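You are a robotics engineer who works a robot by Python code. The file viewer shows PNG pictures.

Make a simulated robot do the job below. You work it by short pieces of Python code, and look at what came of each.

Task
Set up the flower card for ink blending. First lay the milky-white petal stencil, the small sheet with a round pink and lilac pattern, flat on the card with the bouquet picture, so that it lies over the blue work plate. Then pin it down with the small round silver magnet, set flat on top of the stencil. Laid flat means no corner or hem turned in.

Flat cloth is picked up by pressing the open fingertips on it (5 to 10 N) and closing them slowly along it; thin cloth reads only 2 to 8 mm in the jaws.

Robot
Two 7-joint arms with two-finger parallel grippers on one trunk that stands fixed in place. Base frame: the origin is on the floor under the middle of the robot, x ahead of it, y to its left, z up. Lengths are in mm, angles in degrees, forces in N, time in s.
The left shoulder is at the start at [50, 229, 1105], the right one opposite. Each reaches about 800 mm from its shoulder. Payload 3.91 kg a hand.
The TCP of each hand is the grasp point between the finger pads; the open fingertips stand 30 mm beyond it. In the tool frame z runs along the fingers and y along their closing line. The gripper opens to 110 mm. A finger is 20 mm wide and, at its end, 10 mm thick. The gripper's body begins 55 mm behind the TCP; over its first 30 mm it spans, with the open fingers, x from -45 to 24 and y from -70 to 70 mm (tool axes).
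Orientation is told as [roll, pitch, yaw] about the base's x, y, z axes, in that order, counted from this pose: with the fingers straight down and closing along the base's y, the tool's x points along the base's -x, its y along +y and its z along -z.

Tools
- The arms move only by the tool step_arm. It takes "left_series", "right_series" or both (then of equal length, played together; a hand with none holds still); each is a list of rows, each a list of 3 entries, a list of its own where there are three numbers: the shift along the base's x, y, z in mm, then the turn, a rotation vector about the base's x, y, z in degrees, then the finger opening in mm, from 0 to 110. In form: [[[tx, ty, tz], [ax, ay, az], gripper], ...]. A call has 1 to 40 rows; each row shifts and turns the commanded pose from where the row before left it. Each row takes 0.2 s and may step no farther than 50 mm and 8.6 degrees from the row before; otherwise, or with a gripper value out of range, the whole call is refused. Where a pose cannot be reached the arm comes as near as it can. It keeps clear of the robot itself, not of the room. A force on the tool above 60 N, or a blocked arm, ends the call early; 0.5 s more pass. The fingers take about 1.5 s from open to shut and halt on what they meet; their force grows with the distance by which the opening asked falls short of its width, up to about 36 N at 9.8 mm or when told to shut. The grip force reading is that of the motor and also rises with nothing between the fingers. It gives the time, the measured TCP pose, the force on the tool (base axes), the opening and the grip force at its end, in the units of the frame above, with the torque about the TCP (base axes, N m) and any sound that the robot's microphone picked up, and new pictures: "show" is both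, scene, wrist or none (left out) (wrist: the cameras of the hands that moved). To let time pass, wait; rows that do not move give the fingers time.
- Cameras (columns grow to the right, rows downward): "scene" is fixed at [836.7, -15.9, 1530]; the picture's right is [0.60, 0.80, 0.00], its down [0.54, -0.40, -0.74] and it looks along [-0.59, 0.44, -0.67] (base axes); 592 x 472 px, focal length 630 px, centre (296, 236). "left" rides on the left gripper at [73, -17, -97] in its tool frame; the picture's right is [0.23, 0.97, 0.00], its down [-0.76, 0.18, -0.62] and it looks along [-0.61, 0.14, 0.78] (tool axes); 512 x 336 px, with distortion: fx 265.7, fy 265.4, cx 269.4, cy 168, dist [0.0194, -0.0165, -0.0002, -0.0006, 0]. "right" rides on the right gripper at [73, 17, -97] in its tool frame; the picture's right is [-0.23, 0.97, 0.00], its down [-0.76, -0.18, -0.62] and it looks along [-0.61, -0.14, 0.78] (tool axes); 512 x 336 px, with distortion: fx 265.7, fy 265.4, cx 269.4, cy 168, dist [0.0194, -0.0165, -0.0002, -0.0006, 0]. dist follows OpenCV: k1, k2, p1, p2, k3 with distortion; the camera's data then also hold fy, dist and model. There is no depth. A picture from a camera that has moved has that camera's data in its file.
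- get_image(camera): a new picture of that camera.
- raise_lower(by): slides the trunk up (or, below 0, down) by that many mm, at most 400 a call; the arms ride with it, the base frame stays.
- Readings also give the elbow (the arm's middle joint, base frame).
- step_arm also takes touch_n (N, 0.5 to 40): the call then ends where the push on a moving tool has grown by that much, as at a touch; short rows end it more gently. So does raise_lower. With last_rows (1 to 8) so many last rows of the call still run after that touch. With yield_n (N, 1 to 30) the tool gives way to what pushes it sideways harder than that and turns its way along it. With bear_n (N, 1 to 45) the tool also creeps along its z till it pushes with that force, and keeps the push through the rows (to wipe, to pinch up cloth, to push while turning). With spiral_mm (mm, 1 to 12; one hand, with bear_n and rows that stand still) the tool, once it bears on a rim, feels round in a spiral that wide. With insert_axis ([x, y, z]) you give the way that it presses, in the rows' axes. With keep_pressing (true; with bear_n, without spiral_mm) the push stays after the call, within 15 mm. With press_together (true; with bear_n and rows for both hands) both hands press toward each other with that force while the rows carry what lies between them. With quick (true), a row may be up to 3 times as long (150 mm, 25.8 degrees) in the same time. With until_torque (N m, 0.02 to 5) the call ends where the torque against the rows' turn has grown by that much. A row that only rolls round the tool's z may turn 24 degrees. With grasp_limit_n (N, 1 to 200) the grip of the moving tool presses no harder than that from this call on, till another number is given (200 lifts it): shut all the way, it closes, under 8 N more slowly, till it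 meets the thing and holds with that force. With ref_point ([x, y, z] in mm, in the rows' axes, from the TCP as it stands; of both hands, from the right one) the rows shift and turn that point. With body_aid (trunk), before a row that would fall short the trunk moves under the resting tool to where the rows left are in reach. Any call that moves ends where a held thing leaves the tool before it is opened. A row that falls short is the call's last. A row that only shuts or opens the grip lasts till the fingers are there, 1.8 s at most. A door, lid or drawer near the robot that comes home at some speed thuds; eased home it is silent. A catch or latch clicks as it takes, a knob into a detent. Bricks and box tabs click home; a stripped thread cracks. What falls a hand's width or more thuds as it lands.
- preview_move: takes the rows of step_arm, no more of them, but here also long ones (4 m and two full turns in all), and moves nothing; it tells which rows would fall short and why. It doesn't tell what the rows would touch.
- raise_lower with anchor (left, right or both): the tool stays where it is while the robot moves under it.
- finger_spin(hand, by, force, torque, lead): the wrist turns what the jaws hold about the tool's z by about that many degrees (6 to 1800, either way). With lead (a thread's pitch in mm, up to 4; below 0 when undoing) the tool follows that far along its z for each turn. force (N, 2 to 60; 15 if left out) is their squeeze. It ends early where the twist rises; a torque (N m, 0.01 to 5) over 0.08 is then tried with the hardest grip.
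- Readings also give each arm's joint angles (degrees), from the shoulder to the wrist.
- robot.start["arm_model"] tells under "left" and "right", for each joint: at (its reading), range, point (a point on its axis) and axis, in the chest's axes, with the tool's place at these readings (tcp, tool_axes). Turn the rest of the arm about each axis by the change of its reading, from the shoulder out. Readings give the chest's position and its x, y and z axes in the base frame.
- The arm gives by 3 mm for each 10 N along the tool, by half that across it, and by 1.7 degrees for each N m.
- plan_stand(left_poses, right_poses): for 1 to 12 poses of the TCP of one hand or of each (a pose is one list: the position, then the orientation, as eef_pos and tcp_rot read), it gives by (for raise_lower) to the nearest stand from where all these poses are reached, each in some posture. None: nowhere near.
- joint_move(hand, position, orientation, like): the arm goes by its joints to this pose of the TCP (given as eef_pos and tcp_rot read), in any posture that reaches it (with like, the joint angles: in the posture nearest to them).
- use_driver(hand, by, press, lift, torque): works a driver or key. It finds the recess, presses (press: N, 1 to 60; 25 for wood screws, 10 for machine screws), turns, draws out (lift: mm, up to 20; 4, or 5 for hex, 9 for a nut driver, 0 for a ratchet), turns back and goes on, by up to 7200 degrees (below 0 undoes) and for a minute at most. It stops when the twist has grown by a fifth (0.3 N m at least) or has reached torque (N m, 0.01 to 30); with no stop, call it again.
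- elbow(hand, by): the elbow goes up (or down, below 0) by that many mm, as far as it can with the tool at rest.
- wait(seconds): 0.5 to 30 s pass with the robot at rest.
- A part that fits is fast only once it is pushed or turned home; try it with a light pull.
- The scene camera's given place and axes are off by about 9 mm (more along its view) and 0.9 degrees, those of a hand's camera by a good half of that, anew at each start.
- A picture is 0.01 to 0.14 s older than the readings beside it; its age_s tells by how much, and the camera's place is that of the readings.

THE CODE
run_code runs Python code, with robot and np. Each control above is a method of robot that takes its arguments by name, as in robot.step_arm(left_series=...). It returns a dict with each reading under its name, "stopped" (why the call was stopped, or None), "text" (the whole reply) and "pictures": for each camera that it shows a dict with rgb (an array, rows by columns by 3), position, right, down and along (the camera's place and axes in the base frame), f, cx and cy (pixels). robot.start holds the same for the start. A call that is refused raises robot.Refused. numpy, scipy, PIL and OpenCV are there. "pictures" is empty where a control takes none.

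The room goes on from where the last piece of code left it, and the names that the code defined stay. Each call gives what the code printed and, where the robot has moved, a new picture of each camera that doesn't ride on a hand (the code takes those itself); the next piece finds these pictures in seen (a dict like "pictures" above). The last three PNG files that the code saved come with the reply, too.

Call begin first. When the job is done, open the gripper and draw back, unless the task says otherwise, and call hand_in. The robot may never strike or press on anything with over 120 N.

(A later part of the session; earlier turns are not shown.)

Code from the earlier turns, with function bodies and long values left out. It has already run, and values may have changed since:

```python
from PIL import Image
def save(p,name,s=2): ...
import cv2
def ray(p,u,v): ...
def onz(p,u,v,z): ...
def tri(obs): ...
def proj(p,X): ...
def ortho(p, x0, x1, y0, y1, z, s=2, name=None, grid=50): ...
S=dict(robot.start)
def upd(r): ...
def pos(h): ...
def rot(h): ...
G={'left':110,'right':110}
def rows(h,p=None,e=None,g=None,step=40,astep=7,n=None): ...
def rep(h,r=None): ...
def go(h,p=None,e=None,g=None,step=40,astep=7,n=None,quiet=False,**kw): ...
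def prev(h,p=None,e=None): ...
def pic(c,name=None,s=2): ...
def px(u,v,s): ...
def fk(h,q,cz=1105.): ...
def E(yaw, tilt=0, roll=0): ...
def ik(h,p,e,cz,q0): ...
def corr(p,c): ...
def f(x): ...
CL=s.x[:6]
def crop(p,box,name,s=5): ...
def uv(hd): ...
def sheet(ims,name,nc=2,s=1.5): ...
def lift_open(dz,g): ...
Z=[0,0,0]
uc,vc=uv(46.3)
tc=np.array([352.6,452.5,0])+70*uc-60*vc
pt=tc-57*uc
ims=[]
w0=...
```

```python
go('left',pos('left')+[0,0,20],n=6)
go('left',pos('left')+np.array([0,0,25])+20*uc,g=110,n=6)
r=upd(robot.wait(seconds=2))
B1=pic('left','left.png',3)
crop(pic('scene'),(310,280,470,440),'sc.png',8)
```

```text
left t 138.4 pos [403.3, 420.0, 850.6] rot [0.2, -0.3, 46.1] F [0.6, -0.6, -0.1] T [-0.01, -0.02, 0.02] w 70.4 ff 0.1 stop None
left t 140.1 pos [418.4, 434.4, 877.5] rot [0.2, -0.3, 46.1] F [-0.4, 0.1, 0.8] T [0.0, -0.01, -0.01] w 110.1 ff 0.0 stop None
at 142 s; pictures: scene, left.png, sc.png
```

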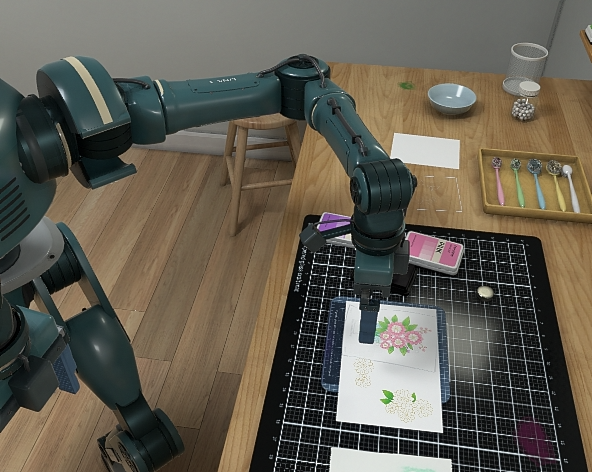

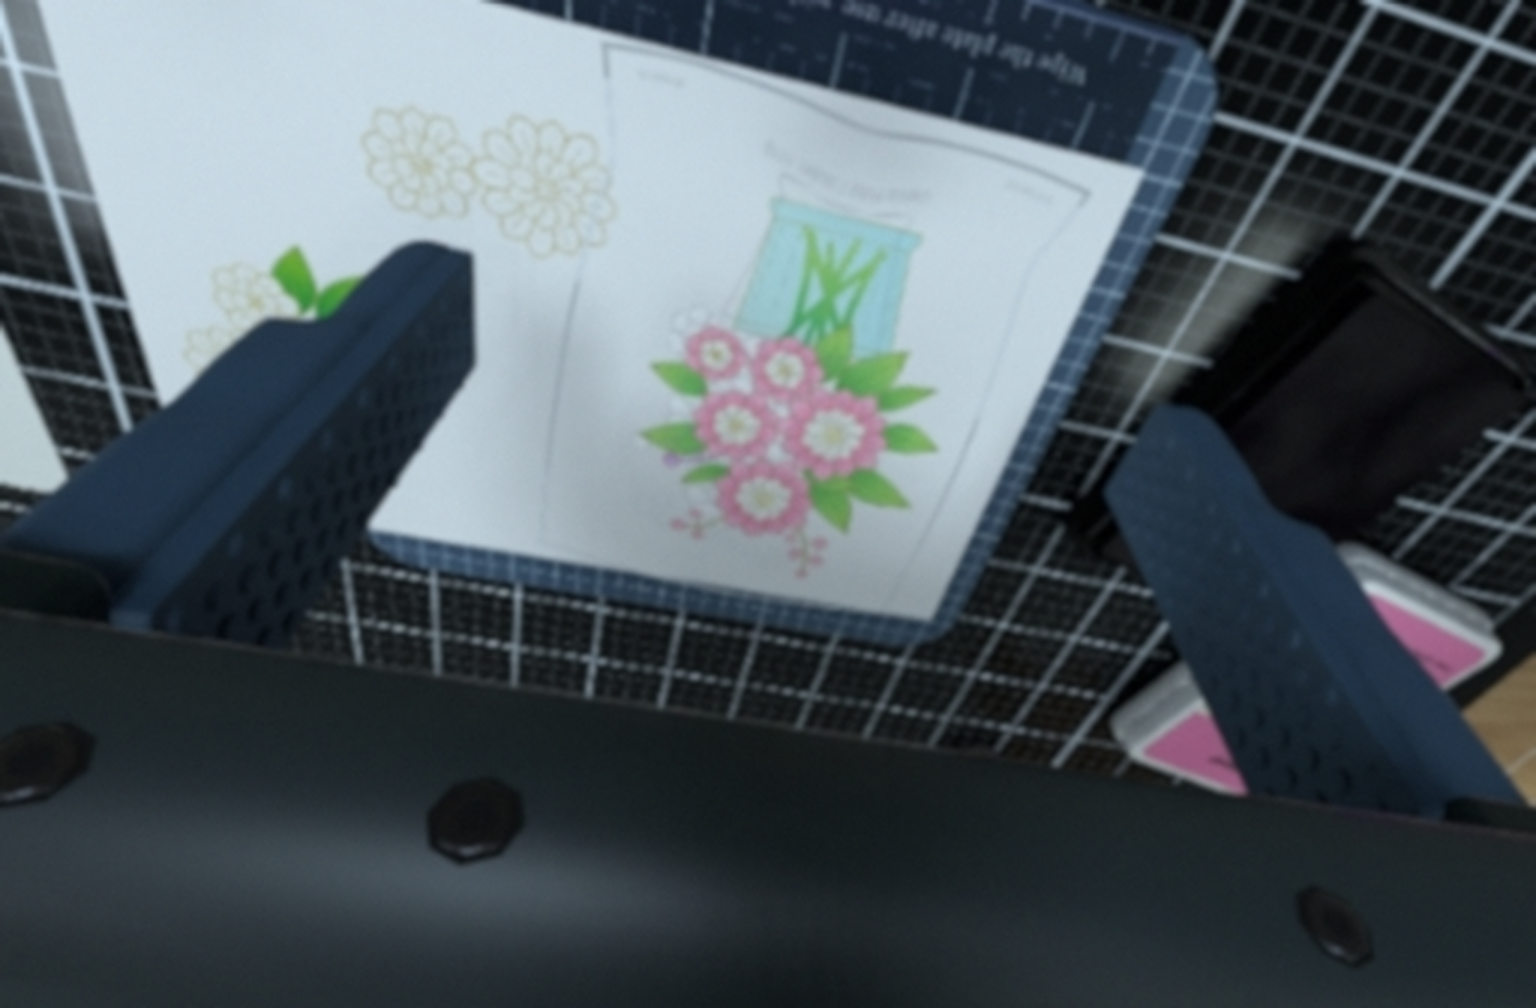

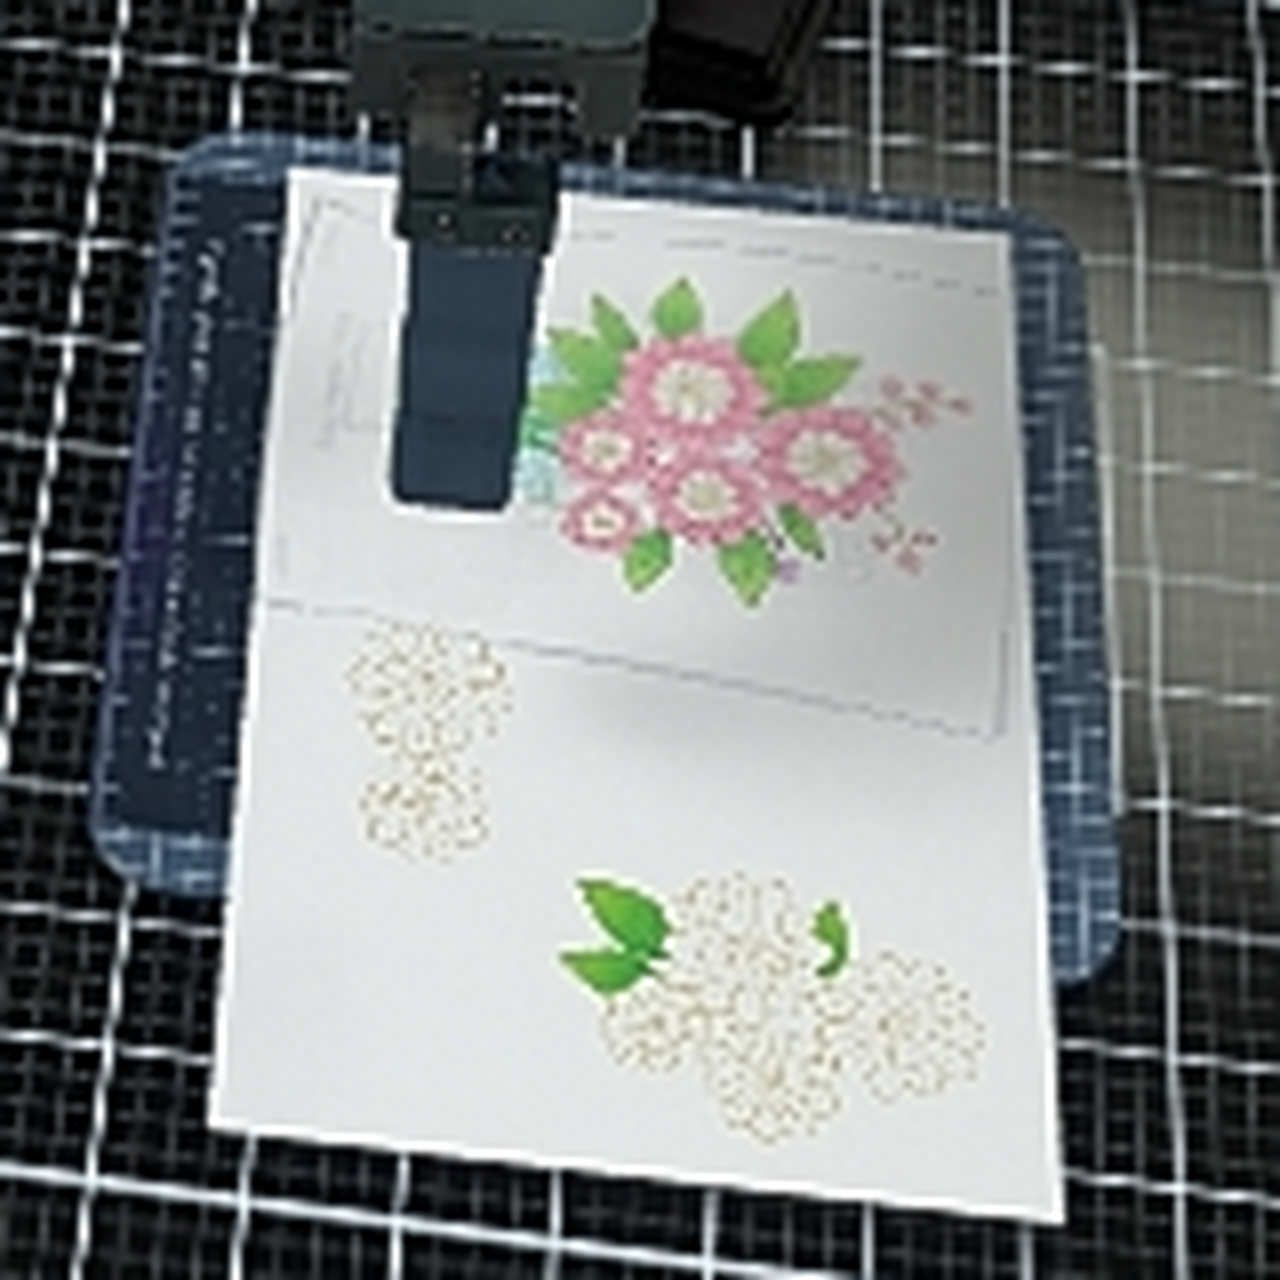

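```python
p2=np.array([392,407,862.])
print(ik('left',p2,E(46,35),1055,S['left_joint angles']))
prev('left',p2,E(46,35))
go('left',p2,E(46,35),step=15,astep=5)
print(S['left_joint angles'],S['left_elbow'])
B2=pic('left','left.png',3)
```

```text
(array([ 63.61,  83.96, -70.78, 131.59,  48.37, -89.09,  94.75]), np.float64(0.0004286258188350881), array([  98.9 ,  535.29, 1038.07]))
every row is in reach
left t 143.8 pos [392.4, 408.2, 862.0] rot [-0.1, -35.1, 45.9] F [0.4, 0.0, 0.5] T [0.0, -0.01, -0.01] w 110.1 ff 0.1 stop None
[72.3, 84.4, -79.5, 131.6, 48.9, -88.2, 95.0] [97.4, 539.5, 1040.3]
at 144 s; pictures: scene, left.png
```

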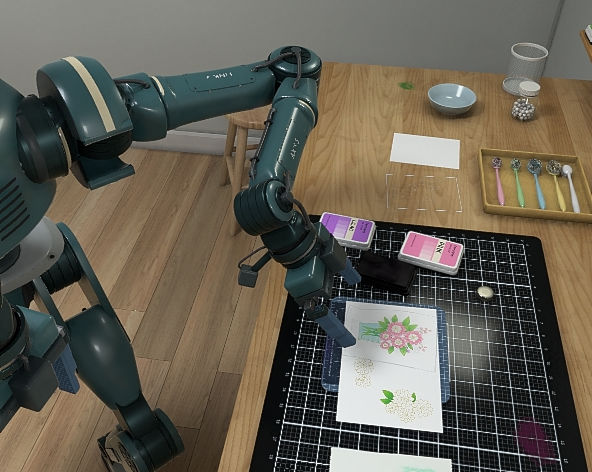

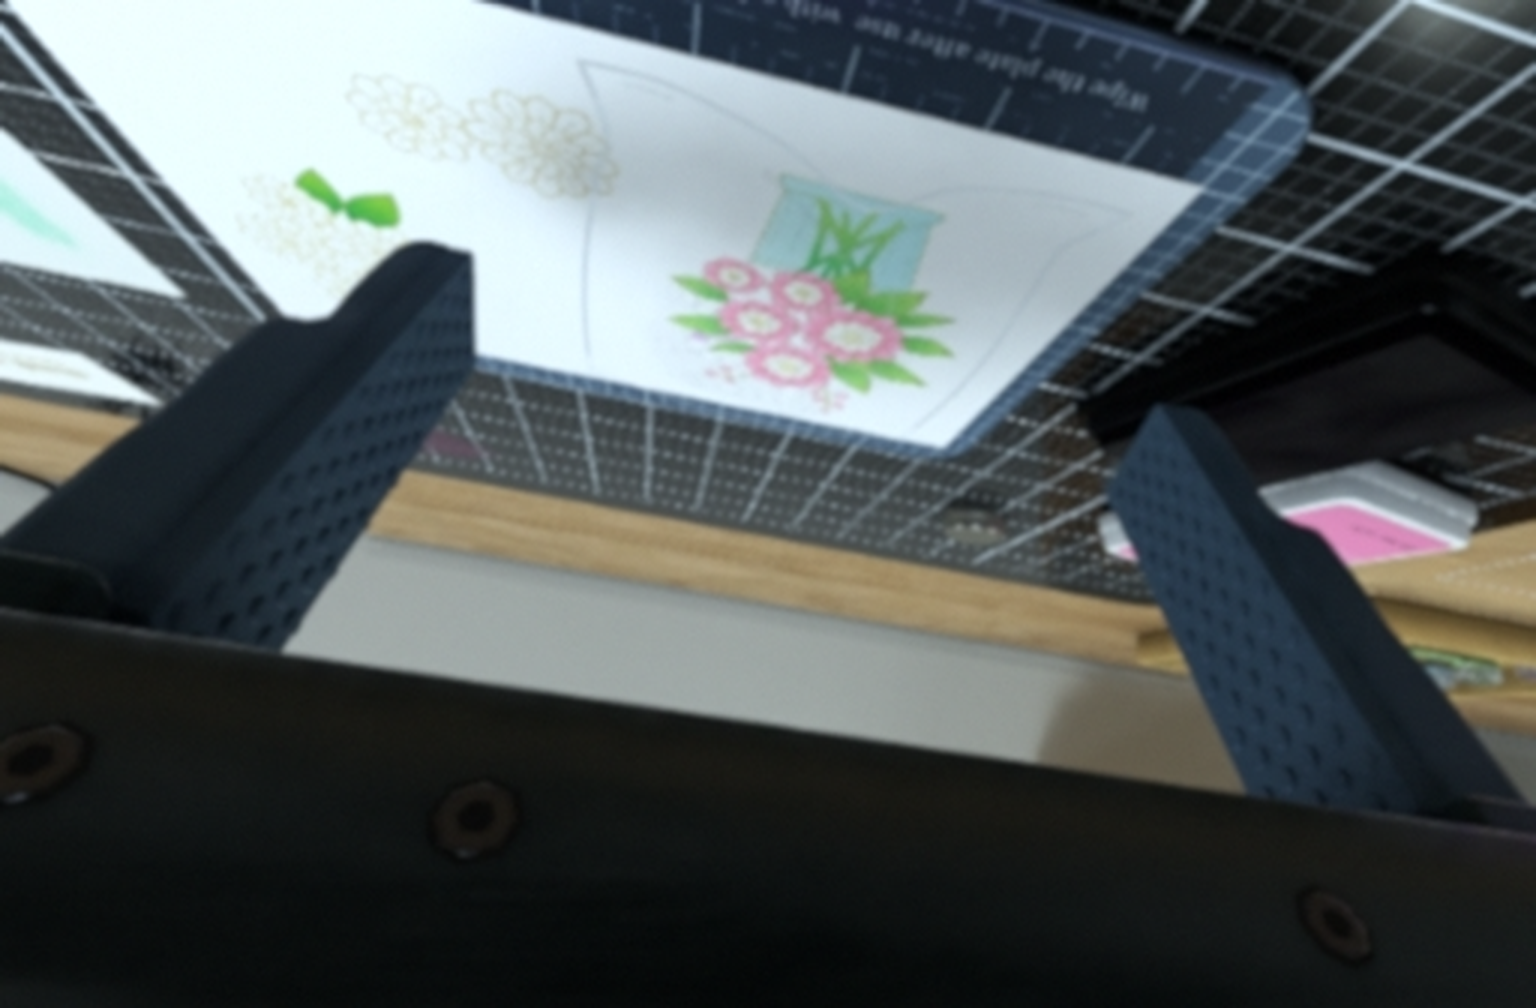

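```python
C1,C2=corr(B1,CL),corr(B2,CL)
for nme,a,b in [('NR',(605,45),(581,62)),('NL',(1090,192),(1131,213)),('apex',(875,131),(868,205)),('cardNL',(1143,172),(1203,188)),('cardFL',(933,620),(946,448)),('vaseR',(773,200),(781,175)),('vaseL',(921,236),(945,216))]:
    print(nme,tri([(C1,*px(*a,3)),(C2,*px(*b,3))]))
def enh(p,box,name,s=5,sig=6,k=6):
    a=p['rgb'].astype(np.float32);g=a.mean(2);d=g-cv2.GaussianBlur(g,(0,0),sig)
    o=np.clip(128+k*d,0,255).astype(np.uint8)
    im=Image.fromarray(o).crop(box);im.resize((im.width*s,im.height*s),Image.BICUBIC).save(name)
enh(B2,(170,0,420,170),'e2.png',6,3,10)
enh(B1,(160,0,400,220),'e1.png',5,3,10)
```

```text
NR (array([430.31, 380.42, 797.5 ]), [0.18225202441438182, 0.18225202441439545])
NL (array([360.97, 451.7 , 796.03]), [0.22631479038406102, 0.22631479038404478])
apex (array([393.43, 414.84, 811.42]), [0.6785647236694985, 0.678564723669618])
cardNL (array([349.54, 455.28, 791.52]), [0.19757633228710708, 0.19757633228713586])
cardFL (array([444.52, 557.03, 791.65]), [0.45448551386696906, 0.4544855138670457])
vaseR (array([419.63, 421.08, 791.54]), [0.44387726582669285, 0.44387726582680886])
vaseL (array([395.25, 444.2 , 791.69]), [0.09686595955437231, 0.09686595955448885])
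at 144 s; pictures: e2.png, e1.png
```

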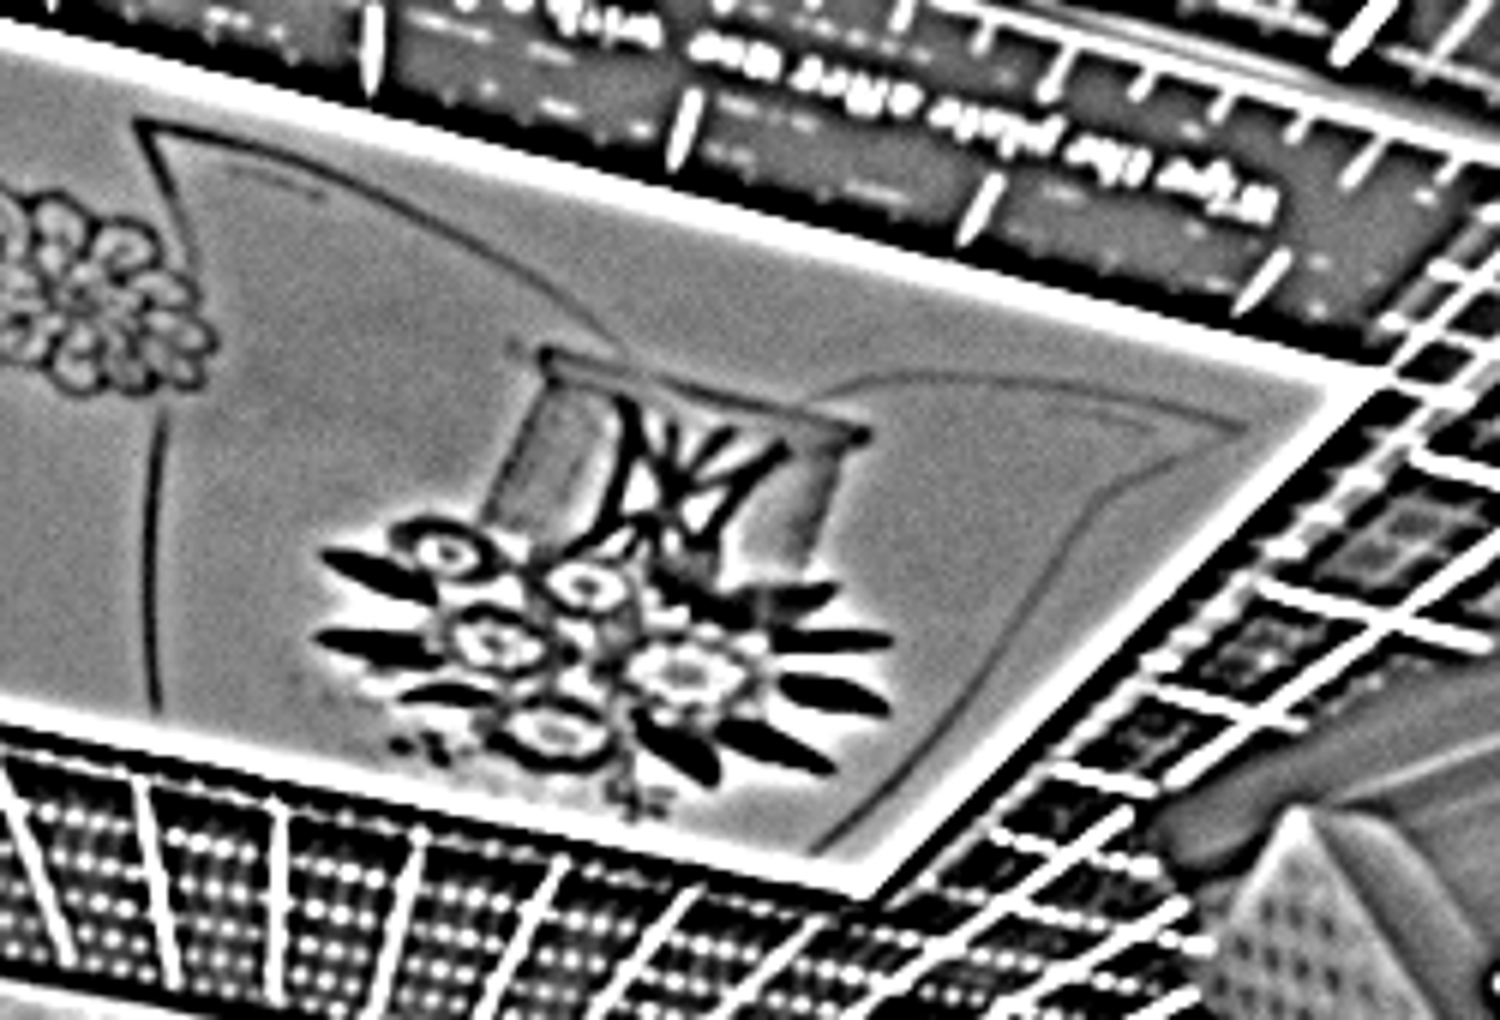

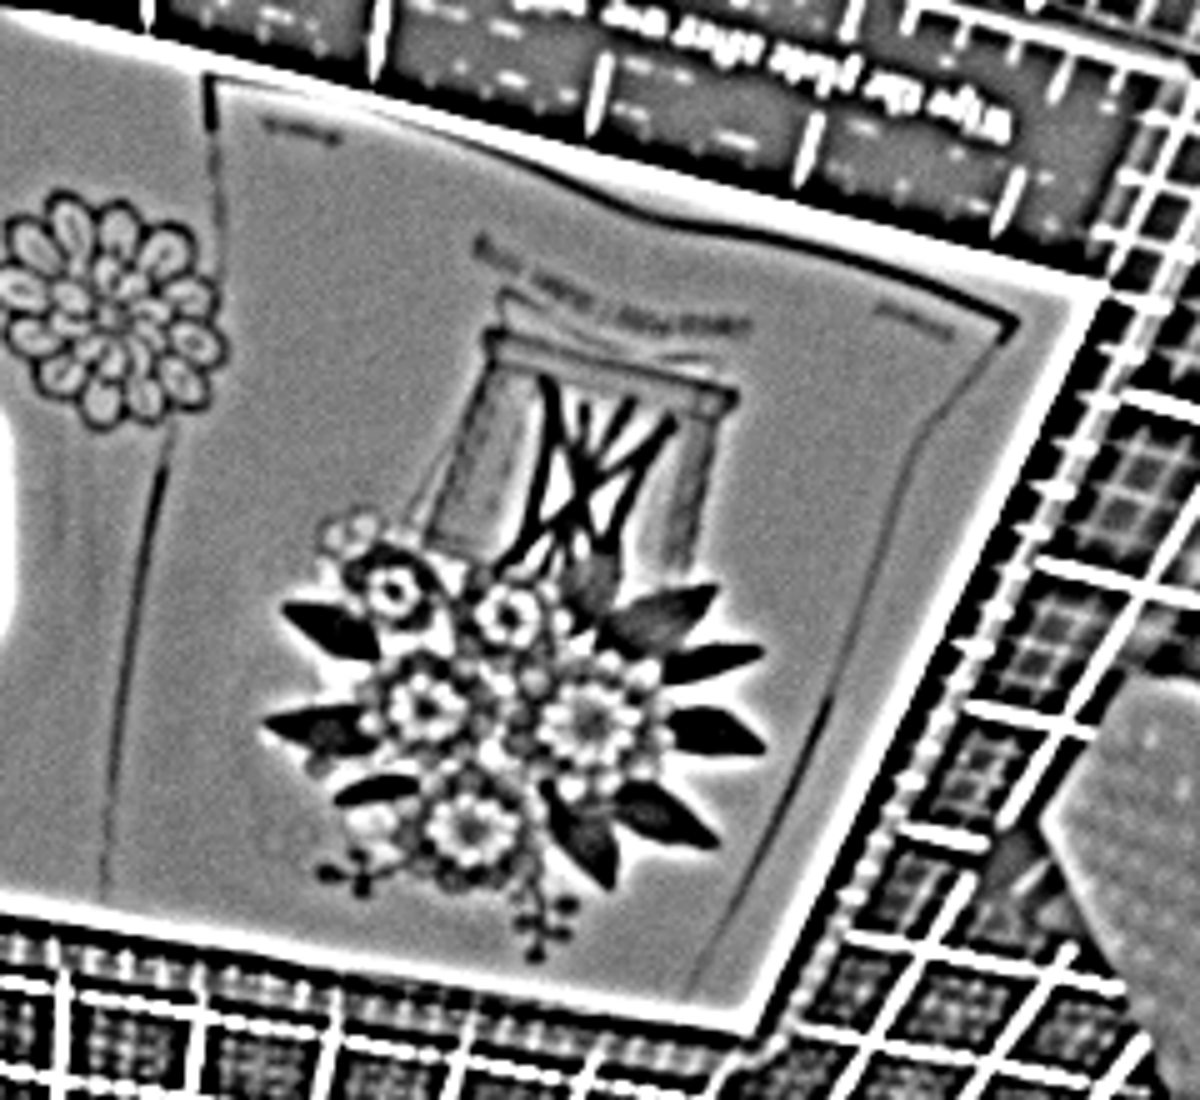

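```python
pr=np.array([393.4,414.8,0])+13*uc
go('left',[pr[0],pr[1],865],E(46,0),g=0,step=15,astep=5)
upd(robot.wait(seconds=1))
go('left',[pr[0],pr[1],845],E(46,0),n=8)
ims=[pic('left')['rgb']]
r=upd(robot.step_arm(left_series=[[[0,0,-.7],Z,0]]*22,touch_n=5));rep('left')
ims.append(pic('left')['rgb'])
sheet(ims,'seq.png')
```

```text
left t 145.6 pos [401.2, 422.4, 864.9] rot [0.0, 0.0, 46.2] F [0.3, 1.4, 0.2] T [0.0, 0.01, 0.01] w 0.2 ff 24.7 stop None
left t 148.5 pos [403.0, 425.2, 844.1] rot [0.0, 0.3, 45.9] F [-0.5, -0.3, 0.0] T [0.01, -0.01, -0.01] w 0.2 ff 25.3 stop None
left t 153.2 pos [402.7, 425.4, 830.6] rot [0.0, 0.3, 45.9] F [-0.1, -0.6, 1.3] T [0.0, -0.02, 0.0] w 0.2 ff 24.6 stop None
at 153 s; pictures: scene, seq.png
```

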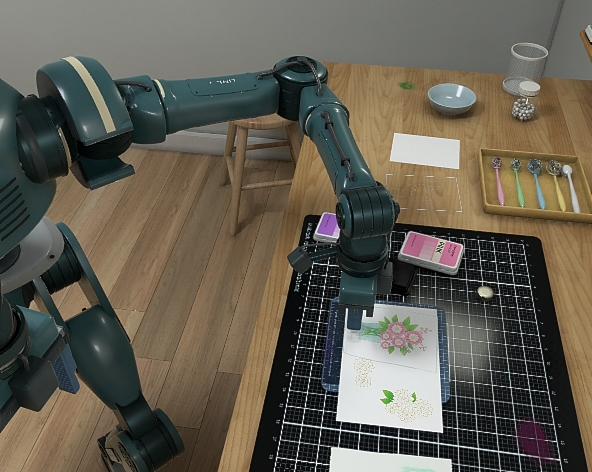

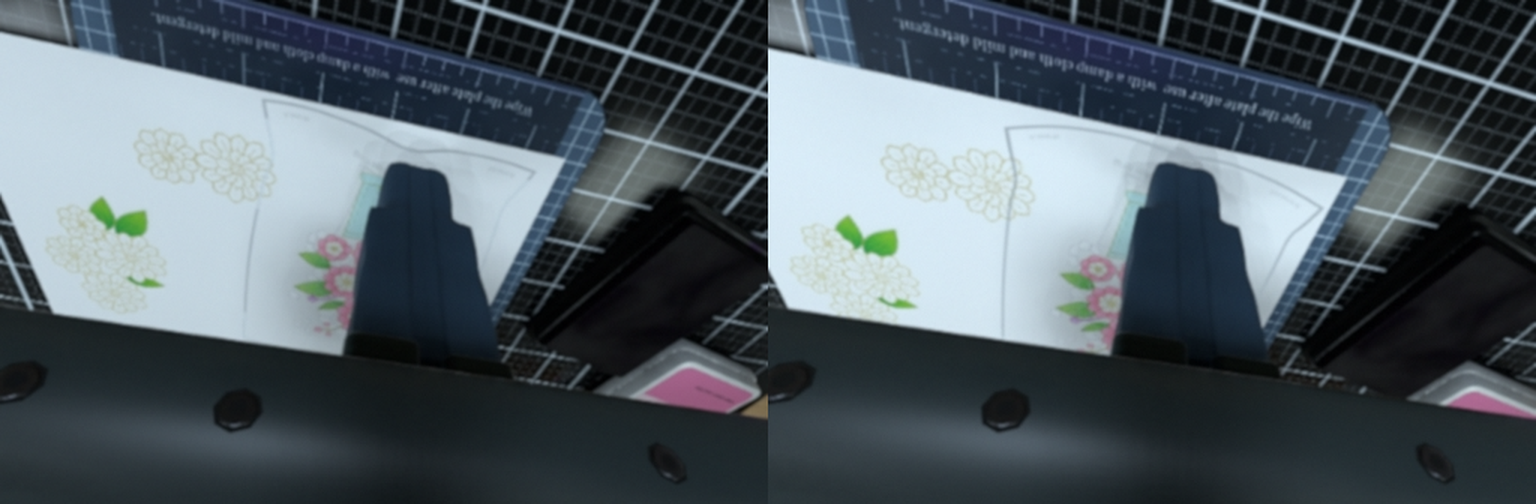

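```python
r=upd(robot.step_arm(left_series=[[[0,0,-.3],Z,0]]*36,touch_n=4));rep('left')
r=upd(robot.step_arm(left_series=[[Z,Z,0]]*15,bear_n=15));rep('left')
ims=[pic('left')['rgb']]
crop(pic('scene'),(310,280,470,440),'sc.png',7)
r=upd(robot.step_arm(left_series=[[[0,0,2],Z,0]]*13));rep('left')
ims.append(pic('left')['rgb'])
sheet(ims,'seq.png')
```

```text
left t 161.0 pos [403.3, 424.6, 822.2] rot [0.0, 0.3, 46.1] F [0.3, -0.2, 3.0] T [-0.01, -0.04, -0.03] w 0.2 ff 25.2 stop stopped in row 36 (left hand): the force on the tool changed by as much as was asked; the commanded pose now lies on the row's line, as far along as the tool got
left t 164.2 pos [404.5, 424.1, 821.5] rot [-0.1, 0.0, 46.0] F [-2.7, 0.8, 14.5] T [0.03, 0.07, 0.03] w 0.2 ff 24.7 stop None
left t 167.0 pos [402.8, 424.3, 838.7] rot [0.0, 0.3, 45.9] F [-0.3, 0.0, -0.4] T [-0.01, 0.02, 0.01] w 0.2 ff 24.5 stop None
at 167 s; pictures: scene, sc.png, seq.png
```

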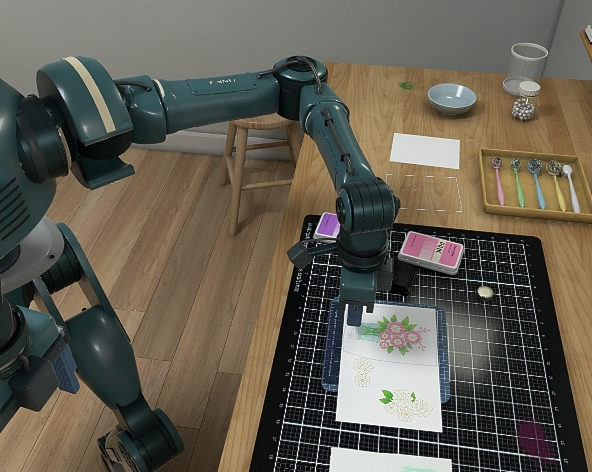

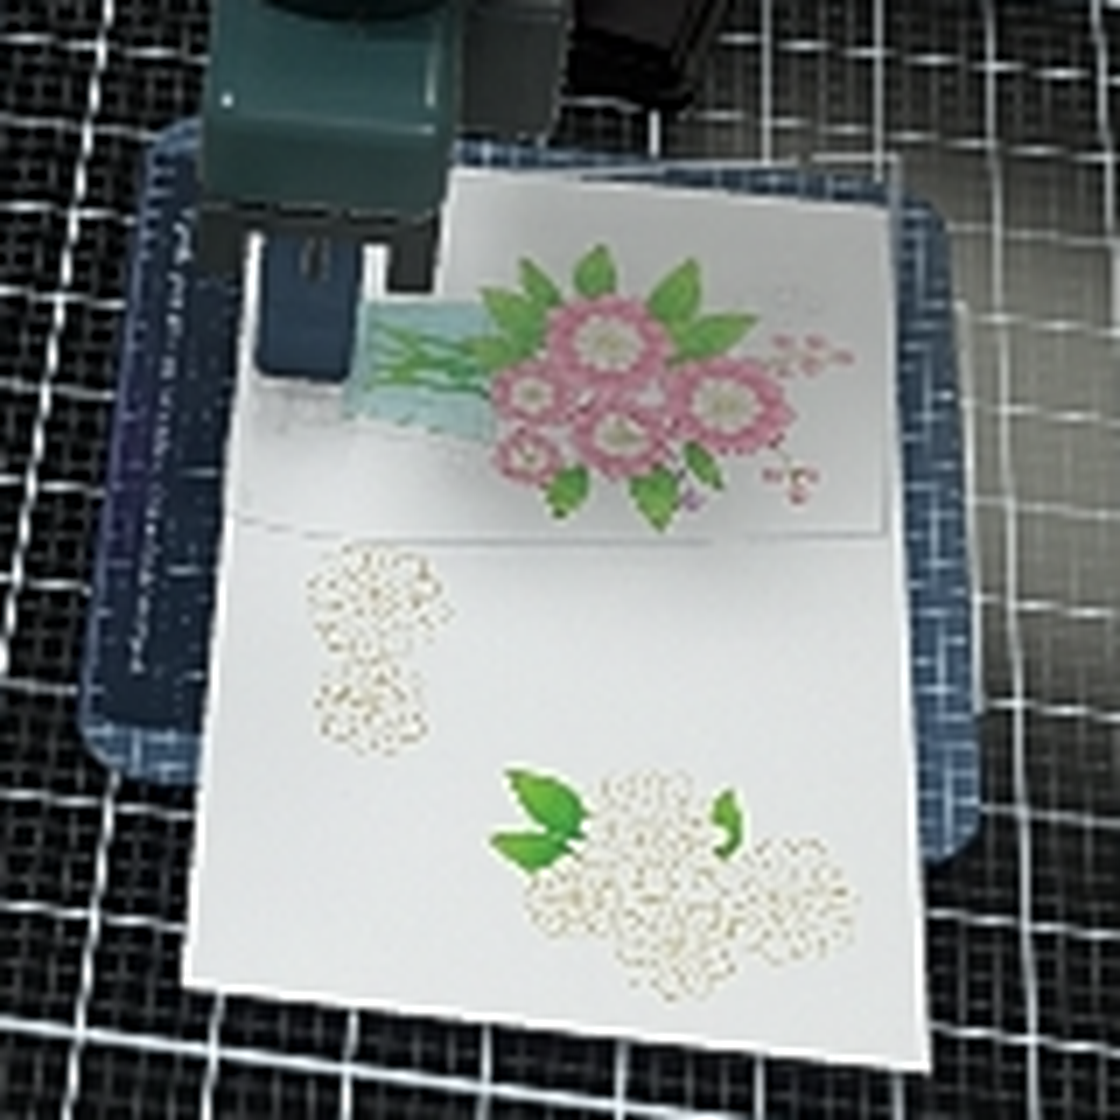

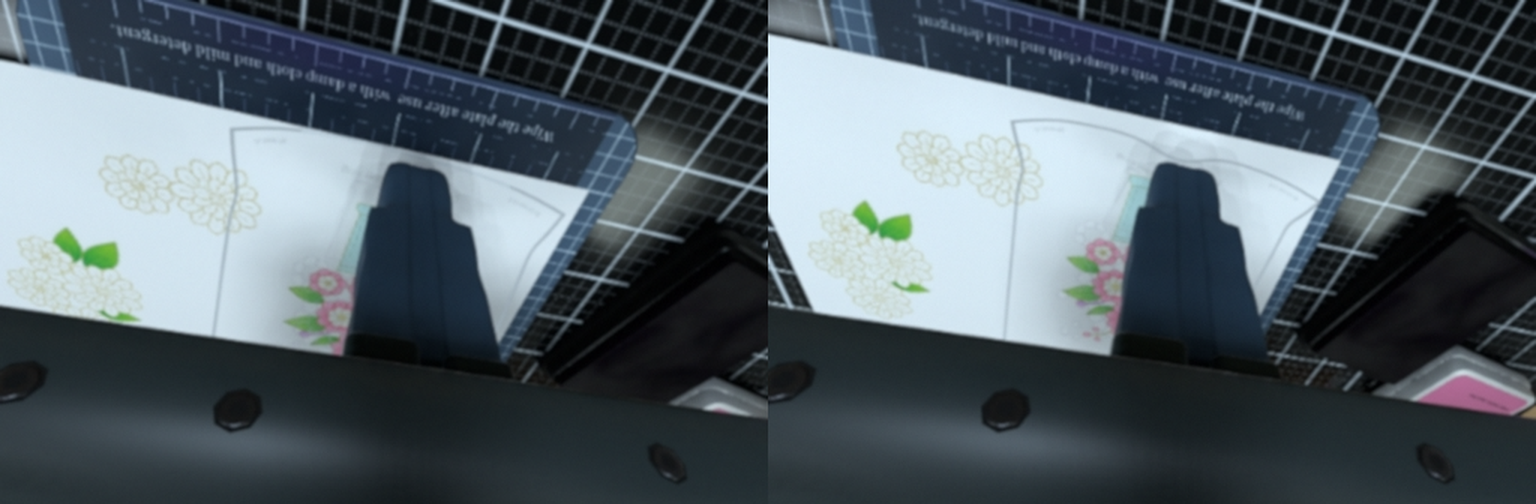

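```python
def survey():
    go('left',pos('left')*[1,1,0]+[0,0,max(862,pos('left')[2])],step=6,quiet=True)
    go('left',[418.4,434.4,877.5],E(46,0),g=110,step=15,quiet=True); upd(robot.wait(seconds=1))
    a=pic('left')
    go('left',[392,407,862.],E(46,35),step=15,astep=5,quiet=True)
    b=pic('left'); s=pic('scene')
    return a,b,s
def show(a,b,s):
    def e(p,box,sc):
        g=p['rgb'].astype(np.float32).mean(2);d=g-cv2.GaussianBlur(g,(0,0),2.5)
        o=np.clip(p['rgb'].astype(np.float32)*.7+6*np.clip(d,-12,12)[...,None],0,255).astype(np.uint8)
        im=Image.fromarray(o).crop(box);return im.resize((im.width*sc,im.height*sc),Image.BICUBIC)
    e(a,(150,0,410,230),5).save('e1.png');e(b,(150,0,410,180),5).save('e2.png');e(s,(320,280,460,400),8).save('e3.png')
def pa(u,v): 
    x,y=px(u,v,5);return x+150,y
B1,B2,BS=survey();show(B1,B2,BS)
```

```text
at 172 s; pictures: scene, e1.png, e2.png, e3.png
```

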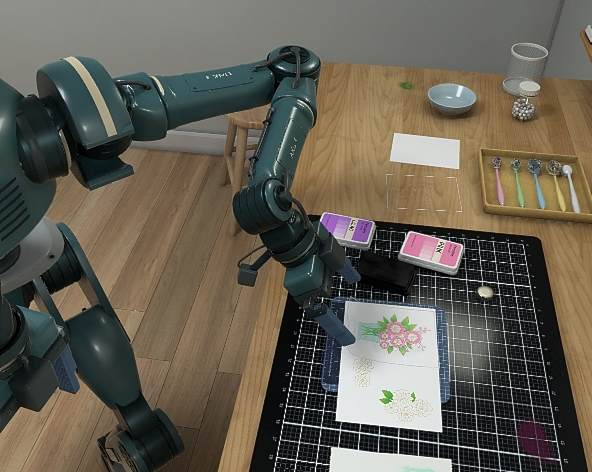

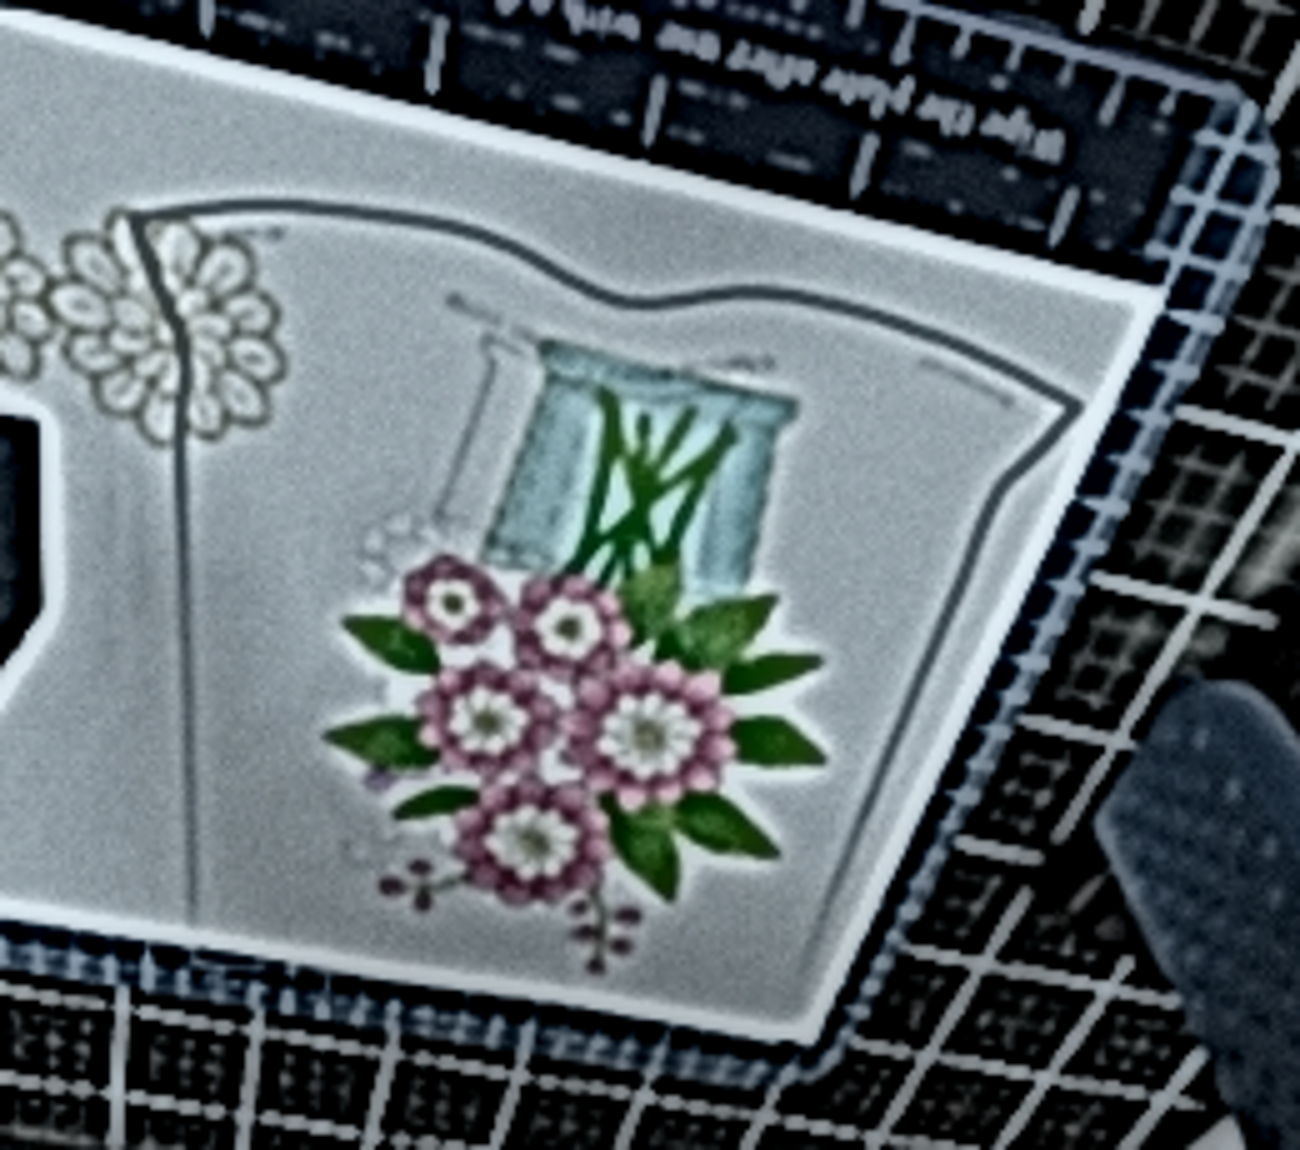

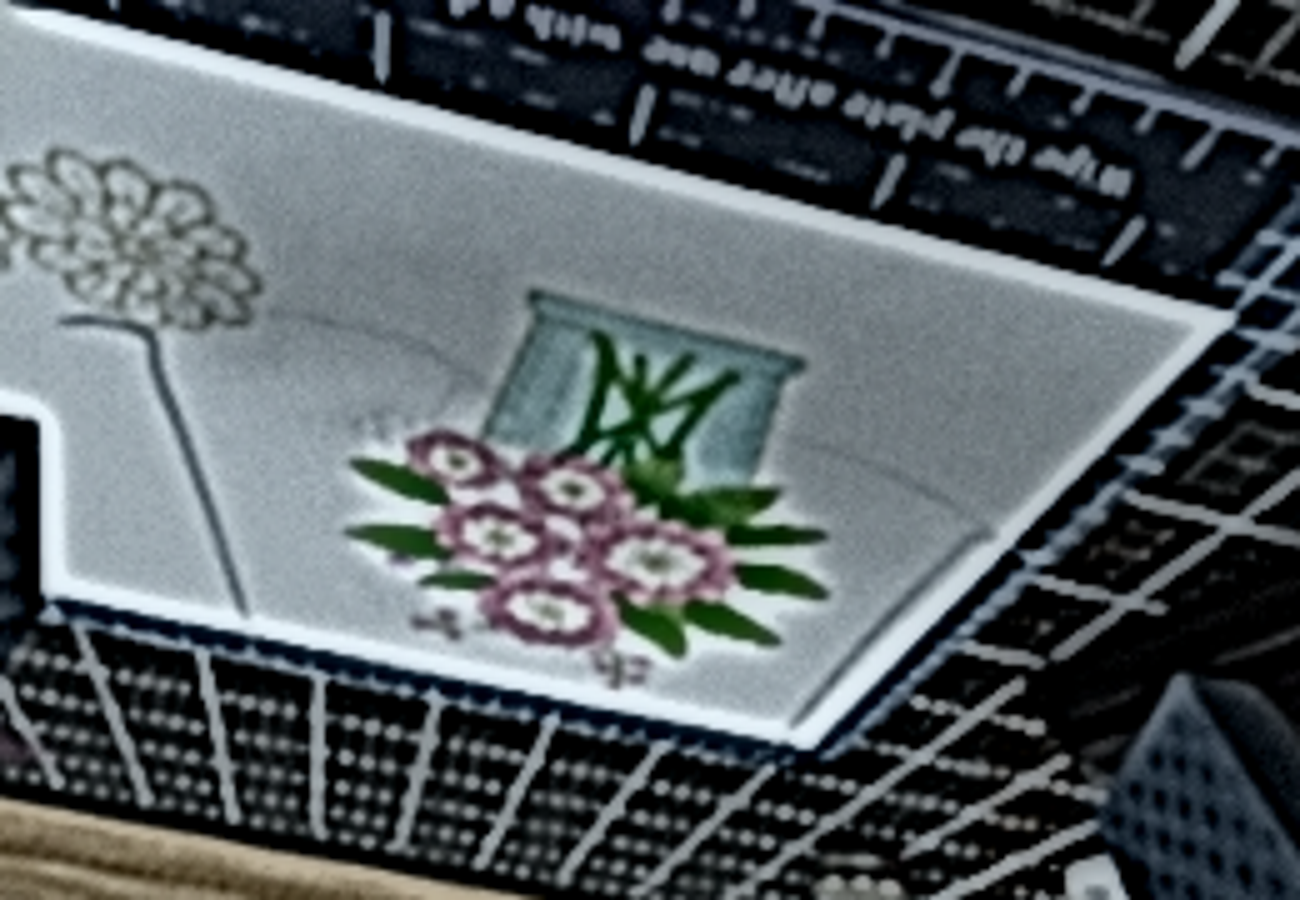

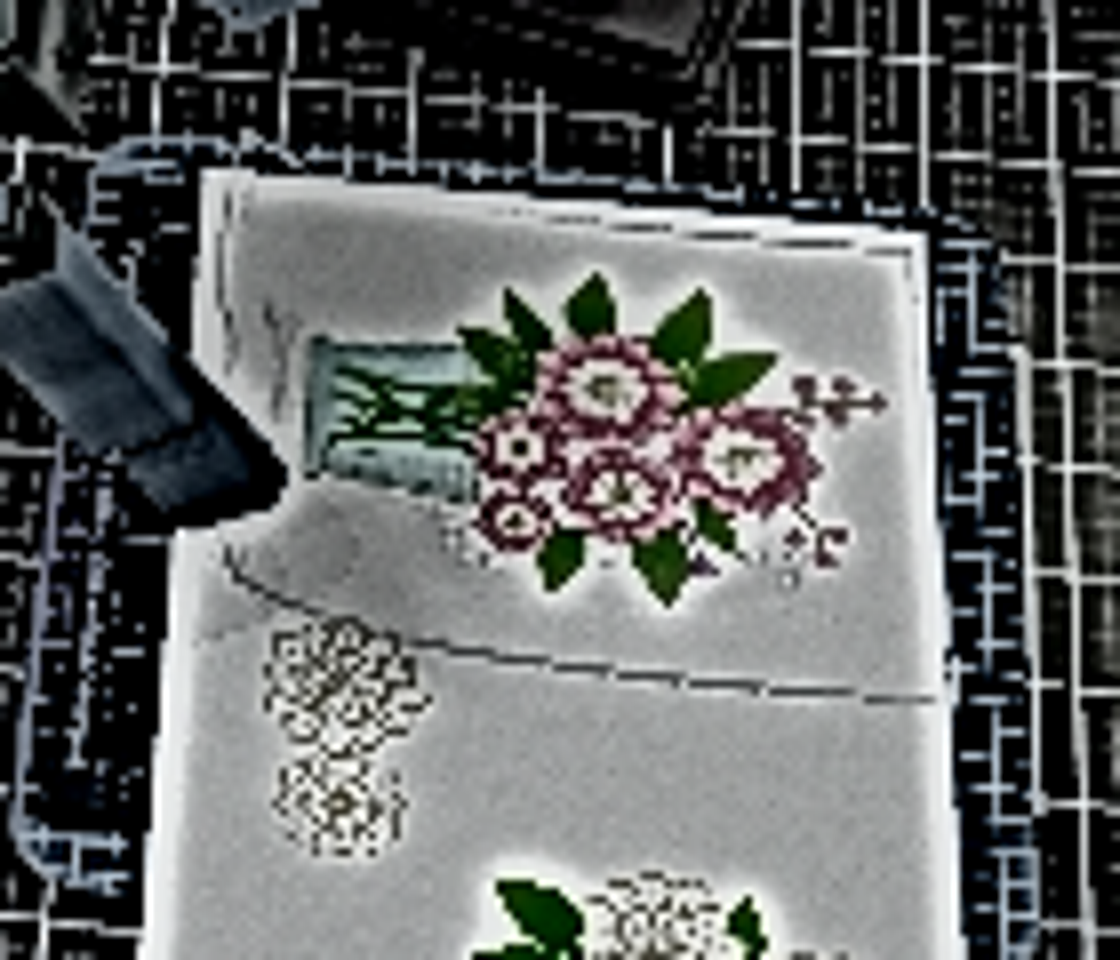

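```python
C1,C2=corr(B1,CL),corr(B2,CL)
O=np.array([349.5,455.3,791.6]);uc,vc=uv(46.9)
def loc(X): d=X-O;return np.array([d@uc,d@vc,d[2]])
for nme,a,b in [('NR',(130,216),(62,321)),('NL',(1078,408),(990,535)),('kinkR',(182,335),(152,338)),('cardNL',(1163,292),(1236,315)),('cardFL',(815,1045),(810,750)),('FL',(797,1010),(790,725))]:
    X,e=tri([(C1,*pa(*a)),(C2,*pa(*b))]);print(nme,X,loc(X),np.round(e,1))
# near edge samples assuming on curve: epipolar help
for a in [(300,205),(470,235),(640,303),(760,292),(900,322)]:
    o,d=ray(C1,*pa(*a))
    print(a,[(z,tuple(np.round((proj(C2,o+d*(z-o[2])/d[2])[0]-[150,0]+.5)*5).astype(int).tolist())) for z in (800,805,810,815,820,825)])
```

```text
NR [444.76 381.69 817.37] [  11.35 -119.85   25.77] [0.2 0.2]
NL [369.18 447.73 819.89] [  7.92 -19.55  28.29] [2.4 2.4]
kinkR [452.38 395.16 806.88] [  26.39 -116.21   15.28] [0.8 0.8]
cardNL [349.2  455.26 790.8 ] [-0.23  0.19 -0.8 ] [0.7 0.7]
cardFL [444.7  556.77 792.02] [139.14  -0.18   0.42] [0.2 0.2]
FL [444.56 547.59 790.52] [132.34  -6.35  -1.08] [0.4 0.4]
(300, 205) [(800, (241, 214)), (805, (237, 246)), (810, (233, 279)), (815, (229, 313)), (820, (224, 349)), (825, (219, 387))]
(470, 235) [(800, (426, 253)), (805, (420, 284)), (810, (414, 316)), (815, (407, 350)), (820, (400, 385)), (825, (393, 421))]
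(640, 303) [(800, (614, 319)), (805, (606, 348)), (810, (598, 378)), (815, (589, 410)), (820, (580, 443)), (825, (571, 477))]
(760, 292) [(800, (744, 323)), (805, (734, 353)), (810, (724, 384)), (815, (714, 416)), (820, (703, 449)), (825, (692, 484))]
(900, 322) [(800, (897, 359)), (805, (886, 388)), (810, (875, 418)), (815, (862, 449)), (820, (850, 481)), (825, (837, 515))]
at 172 s; pictures: none, as the robot has not moved
```

```python
def W(u,v,z): return O*[1,1,0]+u*uc+v*vc+[0,0,z]
print(ik('left',W(30,-68,825),E(-41),1055,S['left_joint angles']))
go('left',W(30,-68,885),E(46,0),g=24,step=15,astep=6)
go('left',W(30,-68,875),E(-40,0),g=24,astep=7)
B=pic('left','left.png')
go('left',W(30,-68,858),E(-40,0),n=6)
r=upd(robot.step_arm(left_series=[[[0,0,-1.],Z,24]]*30,touch_n=5));rep('left')
B=pic('left','l2.png');crop(pic('scene'),(310,280,470,440),'sc.png',7)
```

```text
(array([ 76.48,  77.29, -81.45,  99.94,  86.28, -85.95, -18.45]), np.float64(0.00014465391696207752), array([ 135.68,  527.06, 1037.46]))
left t 174.0 pos [420.1, 429.7, 883.4] rot [-0.3, 0.0, 45.5] F [0.1, 0.0, 0.3] T [0.0, 0.02, 0.0] w 24.3 ff 0.1 stop None
left t 176.9 pos [419.8, 432.6, 876.0] rot [0.1, 0.0, -39.9] F [-1.2, -0.8, 0.3] T [0.0, -0.03, -0.01] w 24.3 ff 0.1 stop None
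left t 178.3 pos [420.4, 430.7, 857.8] rot [0.2, 0.0, -39.8] F [-0.6, 1.1, 0.0] T [-0.02, 0.01, 0.0] w 24.3 ff 0.0 stop None
left t 184.7 pos [420.8, 431.2, 827.3] rot [0.2, 0.0, -39.8] F [0.0, -0.3, 0.8] T [-0.01, -0.02, -0.01] w 24.3 ff 0.0 stop None
at 185 s; pictures: scene, left.png, l2.png, sc.png
```

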